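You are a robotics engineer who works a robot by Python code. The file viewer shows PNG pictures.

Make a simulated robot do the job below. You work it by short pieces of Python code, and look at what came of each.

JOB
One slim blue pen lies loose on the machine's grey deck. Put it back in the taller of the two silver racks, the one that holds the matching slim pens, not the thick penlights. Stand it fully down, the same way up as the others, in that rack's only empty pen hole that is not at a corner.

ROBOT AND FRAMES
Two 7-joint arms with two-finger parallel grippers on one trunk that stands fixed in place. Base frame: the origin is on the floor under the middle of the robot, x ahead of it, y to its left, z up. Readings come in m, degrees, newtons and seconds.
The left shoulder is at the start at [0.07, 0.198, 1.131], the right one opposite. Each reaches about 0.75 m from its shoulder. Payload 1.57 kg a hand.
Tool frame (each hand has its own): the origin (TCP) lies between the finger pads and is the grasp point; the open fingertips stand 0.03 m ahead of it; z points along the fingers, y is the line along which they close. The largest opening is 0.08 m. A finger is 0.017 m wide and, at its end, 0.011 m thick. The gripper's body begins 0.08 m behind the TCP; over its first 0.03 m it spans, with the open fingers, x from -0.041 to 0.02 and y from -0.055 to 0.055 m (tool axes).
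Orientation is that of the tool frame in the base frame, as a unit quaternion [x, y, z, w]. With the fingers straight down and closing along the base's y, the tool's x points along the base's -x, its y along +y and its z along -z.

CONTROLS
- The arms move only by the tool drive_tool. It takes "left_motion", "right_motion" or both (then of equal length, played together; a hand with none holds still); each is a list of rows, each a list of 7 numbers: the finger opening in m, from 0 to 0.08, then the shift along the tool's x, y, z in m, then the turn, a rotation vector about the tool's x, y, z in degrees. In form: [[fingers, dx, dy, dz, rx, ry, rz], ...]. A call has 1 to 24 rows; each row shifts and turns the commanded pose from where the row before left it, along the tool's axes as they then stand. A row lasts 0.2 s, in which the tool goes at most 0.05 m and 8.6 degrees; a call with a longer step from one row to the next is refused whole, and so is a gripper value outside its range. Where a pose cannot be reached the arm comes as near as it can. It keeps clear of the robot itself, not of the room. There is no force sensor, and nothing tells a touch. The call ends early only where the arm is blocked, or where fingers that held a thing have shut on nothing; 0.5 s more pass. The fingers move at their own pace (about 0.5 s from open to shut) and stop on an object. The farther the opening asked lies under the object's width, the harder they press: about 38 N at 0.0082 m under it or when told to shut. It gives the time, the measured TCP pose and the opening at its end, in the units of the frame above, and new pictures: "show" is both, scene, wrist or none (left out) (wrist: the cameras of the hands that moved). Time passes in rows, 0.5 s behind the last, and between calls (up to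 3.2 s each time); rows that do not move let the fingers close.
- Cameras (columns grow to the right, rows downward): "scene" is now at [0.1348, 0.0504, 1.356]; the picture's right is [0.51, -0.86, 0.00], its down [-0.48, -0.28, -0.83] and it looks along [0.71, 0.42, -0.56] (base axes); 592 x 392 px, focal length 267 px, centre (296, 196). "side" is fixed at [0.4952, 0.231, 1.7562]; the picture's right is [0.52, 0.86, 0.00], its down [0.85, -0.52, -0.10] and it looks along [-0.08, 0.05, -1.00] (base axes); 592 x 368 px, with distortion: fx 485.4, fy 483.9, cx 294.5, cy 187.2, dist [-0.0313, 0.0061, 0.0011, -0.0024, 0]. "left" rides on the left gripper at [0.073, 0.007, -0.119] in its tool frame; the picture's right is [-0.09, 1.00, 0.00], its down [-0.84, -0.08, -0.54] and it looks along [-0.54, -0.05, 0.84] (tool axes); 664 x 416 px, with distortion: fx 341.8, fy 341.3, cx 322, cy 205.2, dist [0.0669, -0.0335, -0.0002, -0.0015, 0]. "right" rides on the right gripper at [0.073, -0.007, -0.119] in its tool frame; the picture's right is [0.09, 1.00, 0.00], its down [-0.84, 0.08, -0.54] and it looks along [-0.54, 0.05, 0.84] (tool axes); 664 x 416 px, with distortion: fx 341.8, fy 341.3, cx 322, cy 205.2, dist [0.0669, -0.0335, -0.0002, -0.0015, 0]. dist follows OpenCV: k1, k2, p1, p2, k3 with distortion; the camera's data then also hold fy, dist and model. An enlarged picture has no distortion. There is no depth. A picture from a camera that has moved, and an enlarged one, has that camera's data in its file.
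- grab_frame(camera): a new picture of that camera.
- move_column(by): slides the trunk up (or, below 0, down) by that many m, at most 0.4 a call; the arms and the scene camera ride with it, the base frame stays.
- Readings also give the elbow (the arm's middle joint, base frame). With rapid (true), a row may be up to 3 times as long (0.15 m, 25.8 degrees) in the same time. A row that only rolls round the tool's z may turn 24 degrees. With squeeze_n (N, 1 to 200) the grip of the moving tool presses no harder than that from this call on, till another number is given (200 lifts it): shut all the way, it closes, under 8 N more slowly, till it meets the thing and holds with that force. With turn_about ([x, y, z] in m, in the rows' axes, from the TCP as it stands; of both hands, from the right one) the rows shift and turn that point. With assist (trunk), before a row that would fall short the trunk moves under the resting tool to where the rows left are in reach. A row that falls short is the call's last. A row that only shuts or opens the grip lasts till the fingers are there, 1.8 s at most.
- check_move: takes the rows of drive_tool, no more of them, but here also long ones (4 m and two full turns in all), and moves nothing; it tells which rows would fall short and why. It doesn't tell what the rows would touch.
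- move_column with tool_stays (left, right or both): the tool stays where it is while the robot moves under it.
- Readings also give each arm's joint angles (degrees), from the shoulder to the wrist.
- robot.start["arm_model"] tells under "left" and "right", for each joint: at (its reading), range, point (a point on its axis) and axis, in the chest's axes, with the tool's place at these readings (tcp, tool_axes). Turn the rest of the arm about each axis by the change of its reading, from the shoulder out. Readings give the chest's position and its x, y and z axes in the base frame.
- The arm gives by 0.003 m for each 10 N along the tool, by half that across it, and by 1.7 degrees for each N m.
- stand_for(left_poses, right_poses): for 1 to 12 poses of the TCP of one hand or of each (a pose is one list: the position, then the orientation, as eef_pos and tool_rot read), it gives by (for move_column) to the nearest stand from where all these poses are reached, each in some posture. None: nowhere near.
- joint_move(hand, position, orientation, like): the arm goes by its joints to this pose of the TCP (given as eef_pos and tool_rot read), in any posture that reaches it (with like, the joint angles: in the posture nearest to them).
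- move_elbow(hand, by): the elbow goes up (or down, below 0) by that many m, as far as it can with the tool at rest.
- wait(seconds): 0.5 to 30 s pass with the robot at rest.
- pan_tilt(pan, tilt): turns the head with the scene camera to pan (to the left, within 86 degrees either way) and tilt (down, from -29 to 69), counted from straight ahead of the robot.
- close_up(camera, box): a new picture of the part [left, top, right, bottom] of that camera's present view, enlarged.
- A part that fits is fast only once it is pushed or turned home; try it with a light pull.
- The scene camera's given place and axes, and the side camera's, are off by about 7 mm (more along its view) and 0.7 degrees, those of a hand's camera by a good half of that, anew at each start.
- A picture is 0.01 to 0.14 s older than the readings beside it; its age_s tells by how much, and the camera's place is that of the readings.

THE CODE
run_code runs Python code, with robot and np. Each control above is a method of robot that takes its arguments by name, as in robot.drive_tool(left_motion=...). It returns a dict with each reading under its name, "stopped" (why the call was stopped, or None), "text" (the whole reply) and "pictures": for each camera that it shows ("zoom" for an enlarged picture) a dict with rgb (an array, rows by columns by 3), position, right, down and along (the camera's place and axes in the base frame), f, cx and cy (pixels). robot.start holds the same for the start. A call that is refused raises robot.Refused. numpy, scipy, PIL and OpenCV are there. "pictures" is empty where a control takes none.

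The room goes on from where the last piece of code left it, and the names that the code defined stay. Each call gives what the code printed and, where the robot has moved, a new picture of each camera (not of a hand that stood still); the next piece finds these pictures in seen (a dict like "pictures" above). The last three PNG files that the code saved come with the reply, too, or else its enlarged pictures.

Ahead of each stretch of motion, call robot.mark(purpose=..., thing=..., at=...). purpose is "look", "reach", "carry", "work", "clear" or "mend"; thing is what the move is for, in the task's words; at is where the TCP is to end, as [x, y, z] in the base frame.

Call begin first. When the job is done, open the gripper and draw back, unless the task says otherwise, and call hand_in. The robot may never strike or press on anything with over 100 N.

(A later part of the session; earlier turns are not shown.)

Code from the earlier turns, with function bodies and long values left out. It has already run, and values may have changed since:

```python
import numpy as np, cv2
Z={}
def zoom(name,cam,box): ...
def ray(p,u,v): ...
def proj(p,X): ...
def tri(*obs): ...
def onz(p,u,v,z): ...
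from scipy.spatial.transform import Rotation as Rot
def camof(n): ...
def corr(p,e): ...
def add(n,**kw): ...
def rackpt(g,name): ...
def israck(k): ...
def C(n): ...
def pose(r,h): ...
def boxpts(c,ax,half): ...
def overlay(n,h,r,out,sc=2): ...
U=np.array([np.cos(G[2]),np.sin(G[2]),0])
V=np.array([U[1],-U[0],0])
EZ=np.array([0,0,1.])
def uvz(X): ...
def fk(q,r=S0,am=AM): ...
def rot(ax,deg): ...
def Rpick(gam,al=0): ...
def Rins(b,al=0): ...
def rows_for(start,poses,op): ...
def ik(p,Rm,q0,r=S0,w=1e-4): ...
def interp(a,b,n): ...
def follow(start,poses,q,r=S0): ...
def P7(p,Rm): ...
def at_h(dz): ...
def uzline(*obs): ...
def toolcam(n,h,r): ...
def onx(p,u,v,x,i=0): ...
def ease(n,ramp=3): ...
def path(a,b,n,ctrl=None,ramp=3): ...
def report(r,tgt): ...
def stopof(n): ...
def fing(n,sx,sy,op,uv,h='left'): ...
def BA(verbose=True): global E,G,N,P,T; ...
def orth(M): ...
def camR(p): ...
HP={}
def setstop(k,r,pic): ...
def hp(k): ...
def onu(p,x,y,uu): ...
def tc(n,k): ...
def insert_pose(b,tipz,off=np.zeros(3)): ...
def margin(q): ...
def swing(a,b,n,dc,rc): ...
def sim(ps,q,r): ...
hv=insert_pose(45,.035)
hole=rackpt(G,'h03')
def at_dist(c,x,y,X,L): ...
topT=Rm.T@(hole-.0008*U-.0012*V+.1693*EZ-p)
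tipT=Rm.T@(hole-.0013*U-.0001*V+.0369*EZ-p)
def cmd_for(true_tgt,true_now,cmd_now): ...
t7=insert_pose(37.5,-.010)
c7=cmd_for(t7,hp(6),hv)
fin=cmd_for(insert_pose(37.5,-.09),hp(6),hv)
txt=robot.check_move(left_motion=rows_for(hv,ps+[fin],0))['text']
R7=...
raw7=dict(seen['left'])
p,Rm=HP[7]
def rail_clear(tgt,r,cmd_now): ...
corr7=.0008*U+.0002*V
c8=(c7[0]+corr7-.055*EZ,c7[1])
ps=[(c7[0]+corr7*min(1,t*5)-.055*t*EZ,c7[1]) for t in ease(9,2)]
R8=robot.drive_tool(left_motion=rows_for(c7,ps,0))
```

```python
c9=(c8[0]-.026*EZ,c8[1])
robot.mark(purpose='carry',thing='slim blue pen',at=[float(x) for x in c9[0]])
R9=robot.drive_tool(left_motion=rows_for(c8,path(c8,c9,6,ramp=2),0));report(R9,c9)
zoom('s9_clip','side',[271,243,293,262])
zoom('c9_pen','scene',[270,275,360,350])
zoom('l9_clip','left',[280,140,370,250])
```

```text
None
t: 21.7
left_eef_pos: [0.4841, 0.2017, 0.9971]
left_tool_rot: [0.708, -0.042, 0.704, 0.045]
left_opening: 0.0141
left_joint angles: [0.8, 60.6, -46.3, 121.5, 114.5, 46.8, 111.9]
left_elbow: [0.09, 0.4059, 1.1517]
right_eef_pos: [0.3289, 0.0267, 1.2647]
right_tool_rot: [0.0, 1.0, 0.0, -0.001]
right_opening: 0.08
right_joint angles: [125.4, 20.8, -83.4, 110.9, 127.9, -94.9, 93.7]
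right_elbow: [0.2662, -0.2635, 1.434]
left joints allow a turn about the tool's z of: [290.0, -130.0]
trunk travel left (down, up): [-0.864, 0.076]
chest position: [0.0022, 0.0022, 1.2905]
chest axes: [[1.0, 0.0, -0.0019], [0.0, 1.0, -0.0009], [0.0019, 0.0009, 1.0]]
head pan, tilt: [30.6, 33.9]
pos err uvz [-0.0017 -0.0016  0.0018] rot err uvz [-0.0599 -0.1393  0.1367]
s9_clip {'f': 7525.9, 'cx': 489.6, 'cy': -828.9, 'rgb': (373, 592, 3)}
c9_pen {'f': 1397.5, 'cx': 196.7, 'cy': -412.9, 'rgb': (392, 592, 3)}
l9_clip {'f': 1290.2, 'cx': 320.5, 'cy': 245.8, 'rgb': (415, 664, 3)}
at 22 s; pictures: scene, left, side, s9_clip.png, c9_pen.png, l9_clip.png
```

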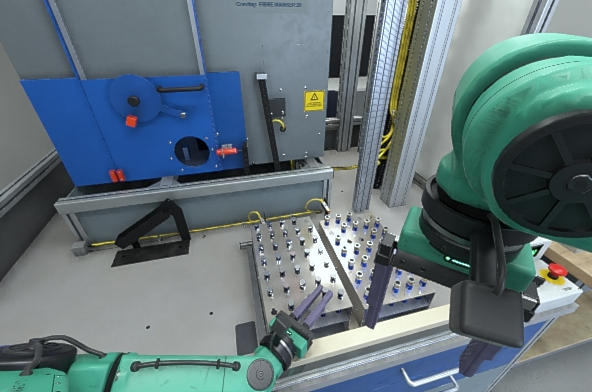

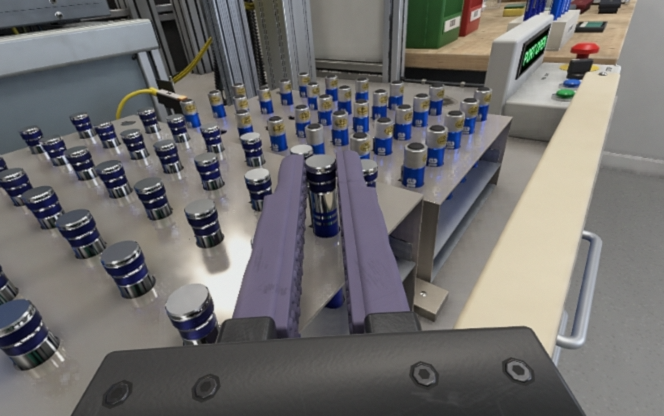

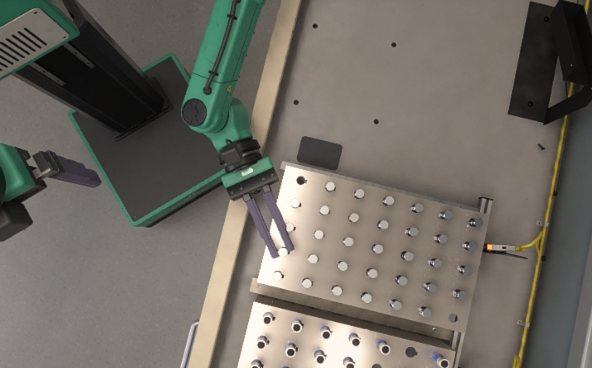

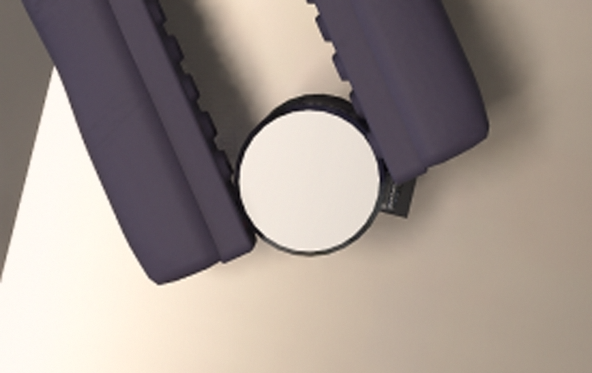

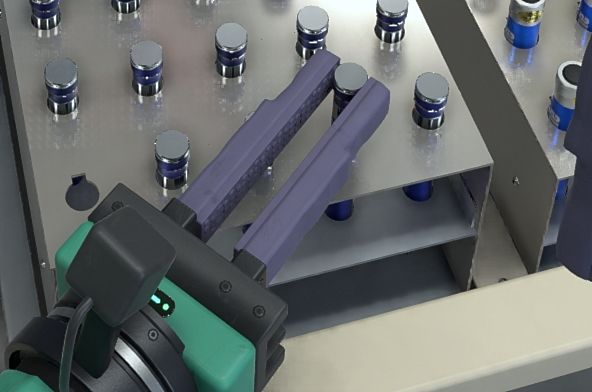

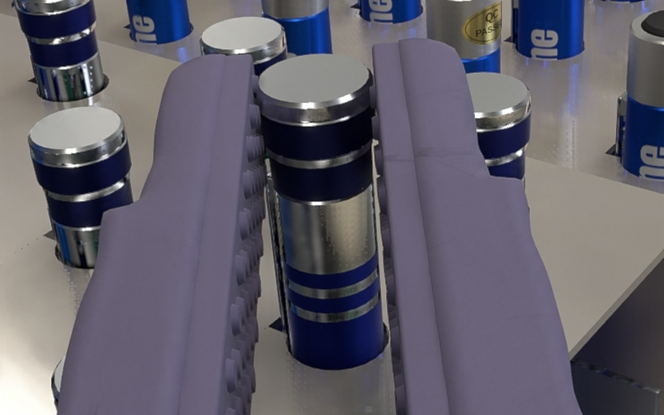

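```python
robot.mark(purpose='clear',thing='slim blue pen',at=[float(x) for x in c9[0]])
R10=robot.drive_tool(left_motion=[[.018,0,0,0,0,0,0],[.03,0,0,0,0,0,0]]);report(R10,c9)
zoom('s10_clip','side',[271,243,293,262])
zoom('c10_pen','scene',[300,280,350,325])
zoom('l10_clip','left',[230,130,410,270])
```

```text
None
t: 23.1
left_eef_pos: [0.4845, 0.2018, 0.9976]
left_tool_rot: [0.706, -0.045, 0.705, 0.045]
left_opening: 0.0298
left_joint angles: [0.8, 60.5, -46.3, 121.4, 114.1, 46.8, 112.0]
left_elbow: [0.0926, 0.406, 1.1523]
right_eef_pos: [0.3289, 0.0267, 1.2647]
right_tool_rot: [0.0, 1.0, 0.0, -0.001]
right_opening: 0.08
right_joint angles: [125.4, 20.8, -83.4, 110.9, 127.9, -94.9, 93.7]
right_elbow: [0.2662, -0.2635, 1.434]
left joints allow a turn about the tool's z of: [290.0, -130.0]
trunk travel left (down, up): [-0.864, 0.076]
chest position: [0.0022, 0.0022, 1.2905]
chest axes: [[1.0, 0.0, -0.0019], [0.0, 1.0, -0.0009], [0.0019, 0.0009, 1.0]]
head pan, tilt: [30.6, 33.9]
pos err uvz [-0.0013 -0.0014  0.0023] rot err uvz [-0.0816  0.2034 -0.1113]
s10_clip {'f': 7525.9, 'cx': 489.6, 'cy': -828.9, 'rgb': (373, 592, 3)}
c10_pen {'f': 2329.2, 'cx': 43.4, 'cy': -731.7, 'rgb': (392, 592, 3)}
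l10_clip {'f': 1014.6, 'cx': 337.4, 'cy': 222.7, 'rgb': (415, 664, 3)}
at 23 s; pictures: scene, left, side, s10_clip.png, c10_pen.png, l10_clip.png
```

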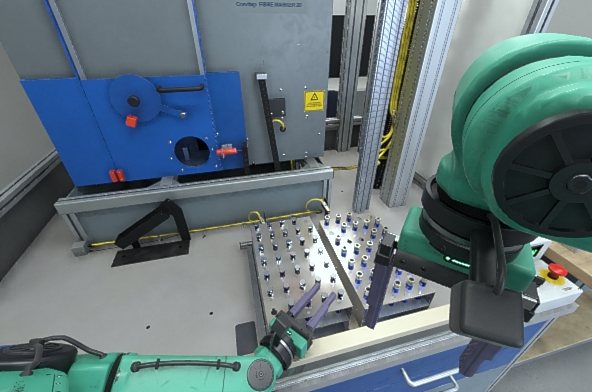

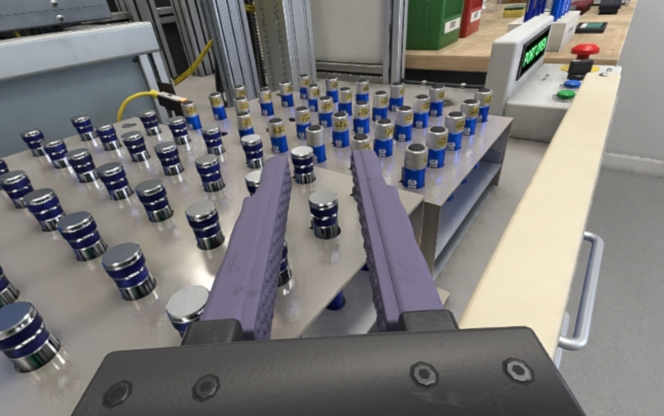

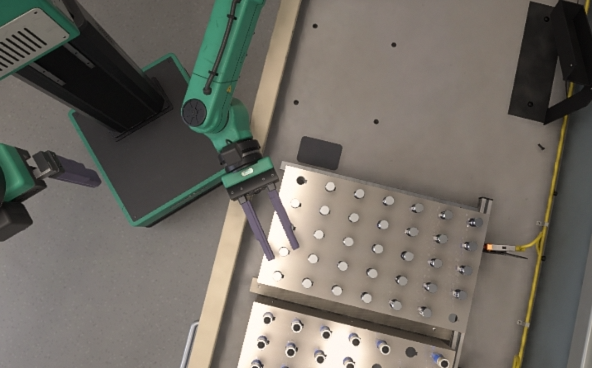

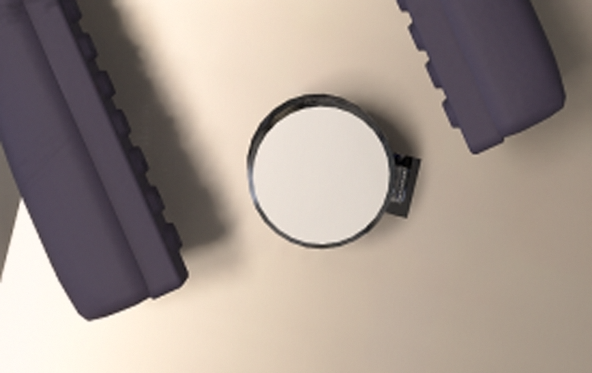

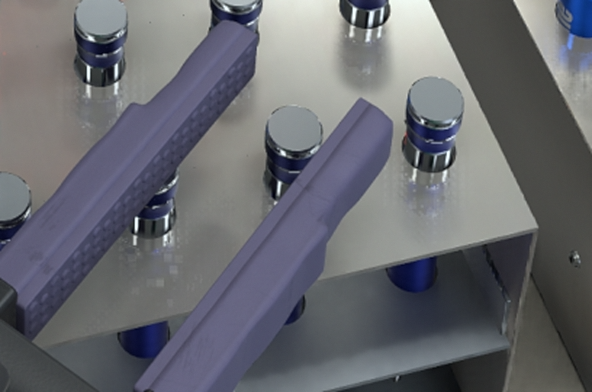

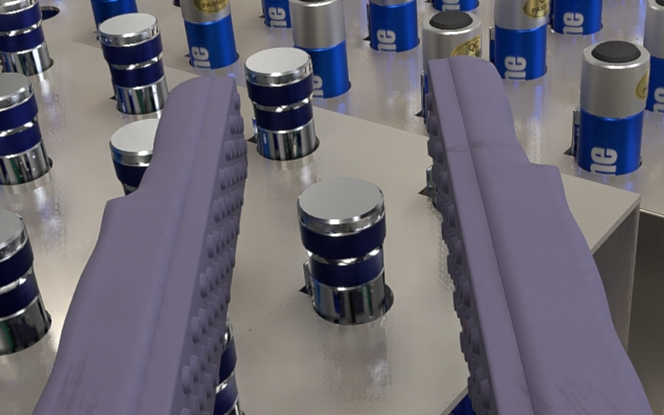

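```python
a=tri((C('s10_clip'),321,175),(C('c10_pen'),294,127));b=tri((C('s5_clip'),252,206),(C('c10_pen'),435.5,98))
print('placed',uvz(a[0]-hole),a[1],'neighbour',uvz(b[0]-hole),b[1])
out=(c9[0]+np.array([-.03,.10,.12]),c9[1])
rows=rows_for(c9,path(c9,out,8,ctrl=c9[0]+.09*EZ),np.interp(np.arange(8),[0,1,6,7],[.03,.03,.08,.08]))
txt=robot.check_move(left_motion=rows)['text'];print(txt)
if abs(a[0][2]-b[0][2])<.002 and 'every row' in txt:
    robot.mark(purpose='clear',thing='slim blue pen',at=[float(x) for x in out[0]])
    R11=robot.drive_tool(left_motion=rows);report(R11,out)
    zoom('c11_rack','scene',[280,265,370,330])
    zoom('s11_rack','side',[240,140,510,345])
```

```text
placed [0.0009 0.     0.0209] [0.0, 0.0] neighbour [0.0003 0.04   0.0206] [0.0, 0.0]
every row is in reach
None
t: 25.5
left_eef_pos: [0.4546, 0.3012, 1.1166]
left_tool_rot: [0.707, -0.041, 0.704, 0.047]
left_opening: 0.08
left_joint angles: [-1.1, 106.9, -41.5, 141.3, 124.5, 57.7, 138.6]
left_elbow: [0.0922, 0.4438, 1.3473]
right_eef_pos: [0.3289, 0.0268, 1.2647]
right_tool_rot: [-0.001, 1.0, 0.0, -0.001]
right_opening: 0.08
right_joint angles: [125.4, 20.9, -83.4, 110.9, 127.9, -94.9, 93.6]
right_elbow: [0.2688, -0.2606, 1.4377]
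left joints allow a turn about the tool's z of: [330.0, -30.0]
trunk travel left (down, up): [-0.864, 0.076]
chest position: [0.0021, 0.0024, 1.2905]
chest axes: [[1.0, 0.0, -0.0019], [0.0, 1.0, -0.0011], [0.0019, 0.0011, 1.0]]
head pan, tilt: [30.6, 33.9]
pos err uvz [-0.0017 -0.0009  0.0013] rot err uvz [-0.2818 -0.2682  0.0515]
c11_rack {'f': 1612.5, 'cx': 121.1, 'cy': -416.1, 'rgb': (392, 592, 3)}
s11_rack {'f': 872.3, 'cx': 148.9, 'cy': 86.0, 'rgb': (373, 592, 3)}
at 26 s; pictures: scene, left, side, c11_rack.png, s11_rack.png
```

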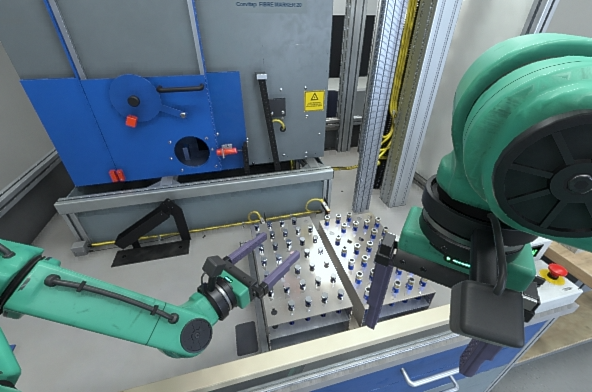

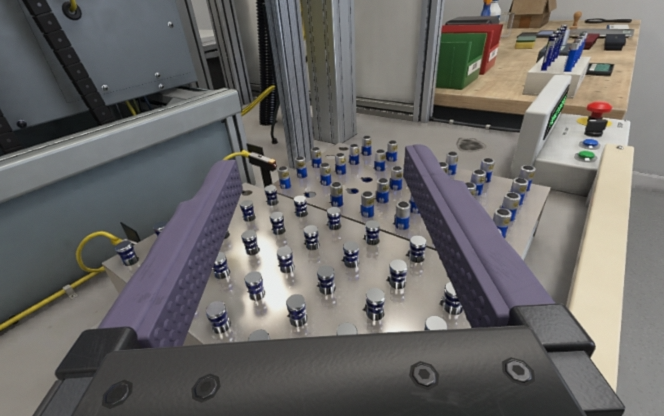

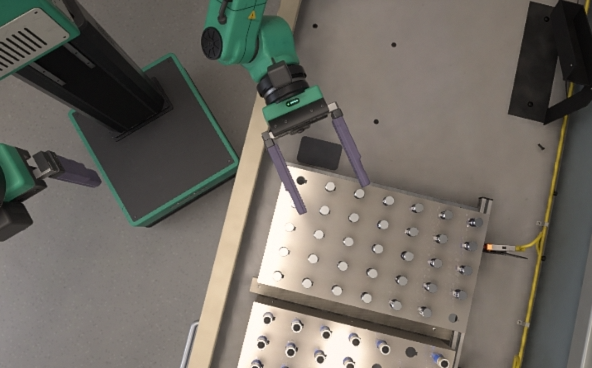

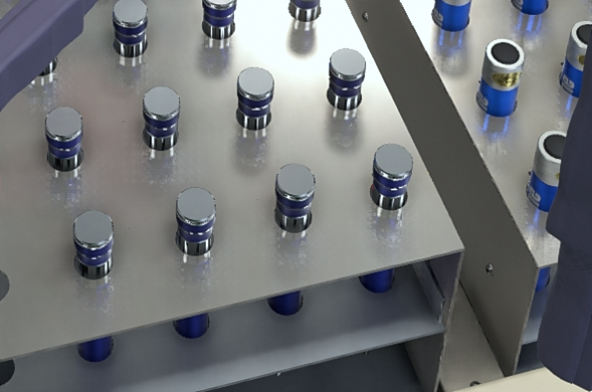

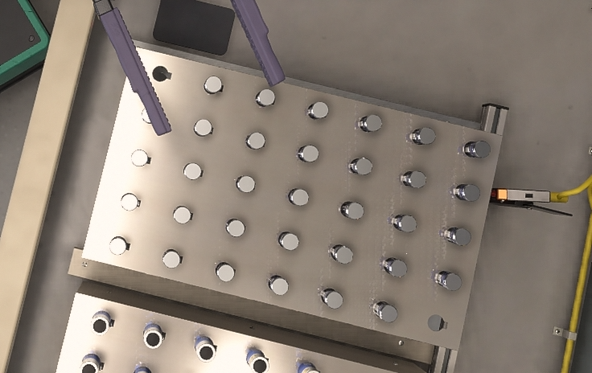

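Request:
hand_in()

```text
Handed in.
```

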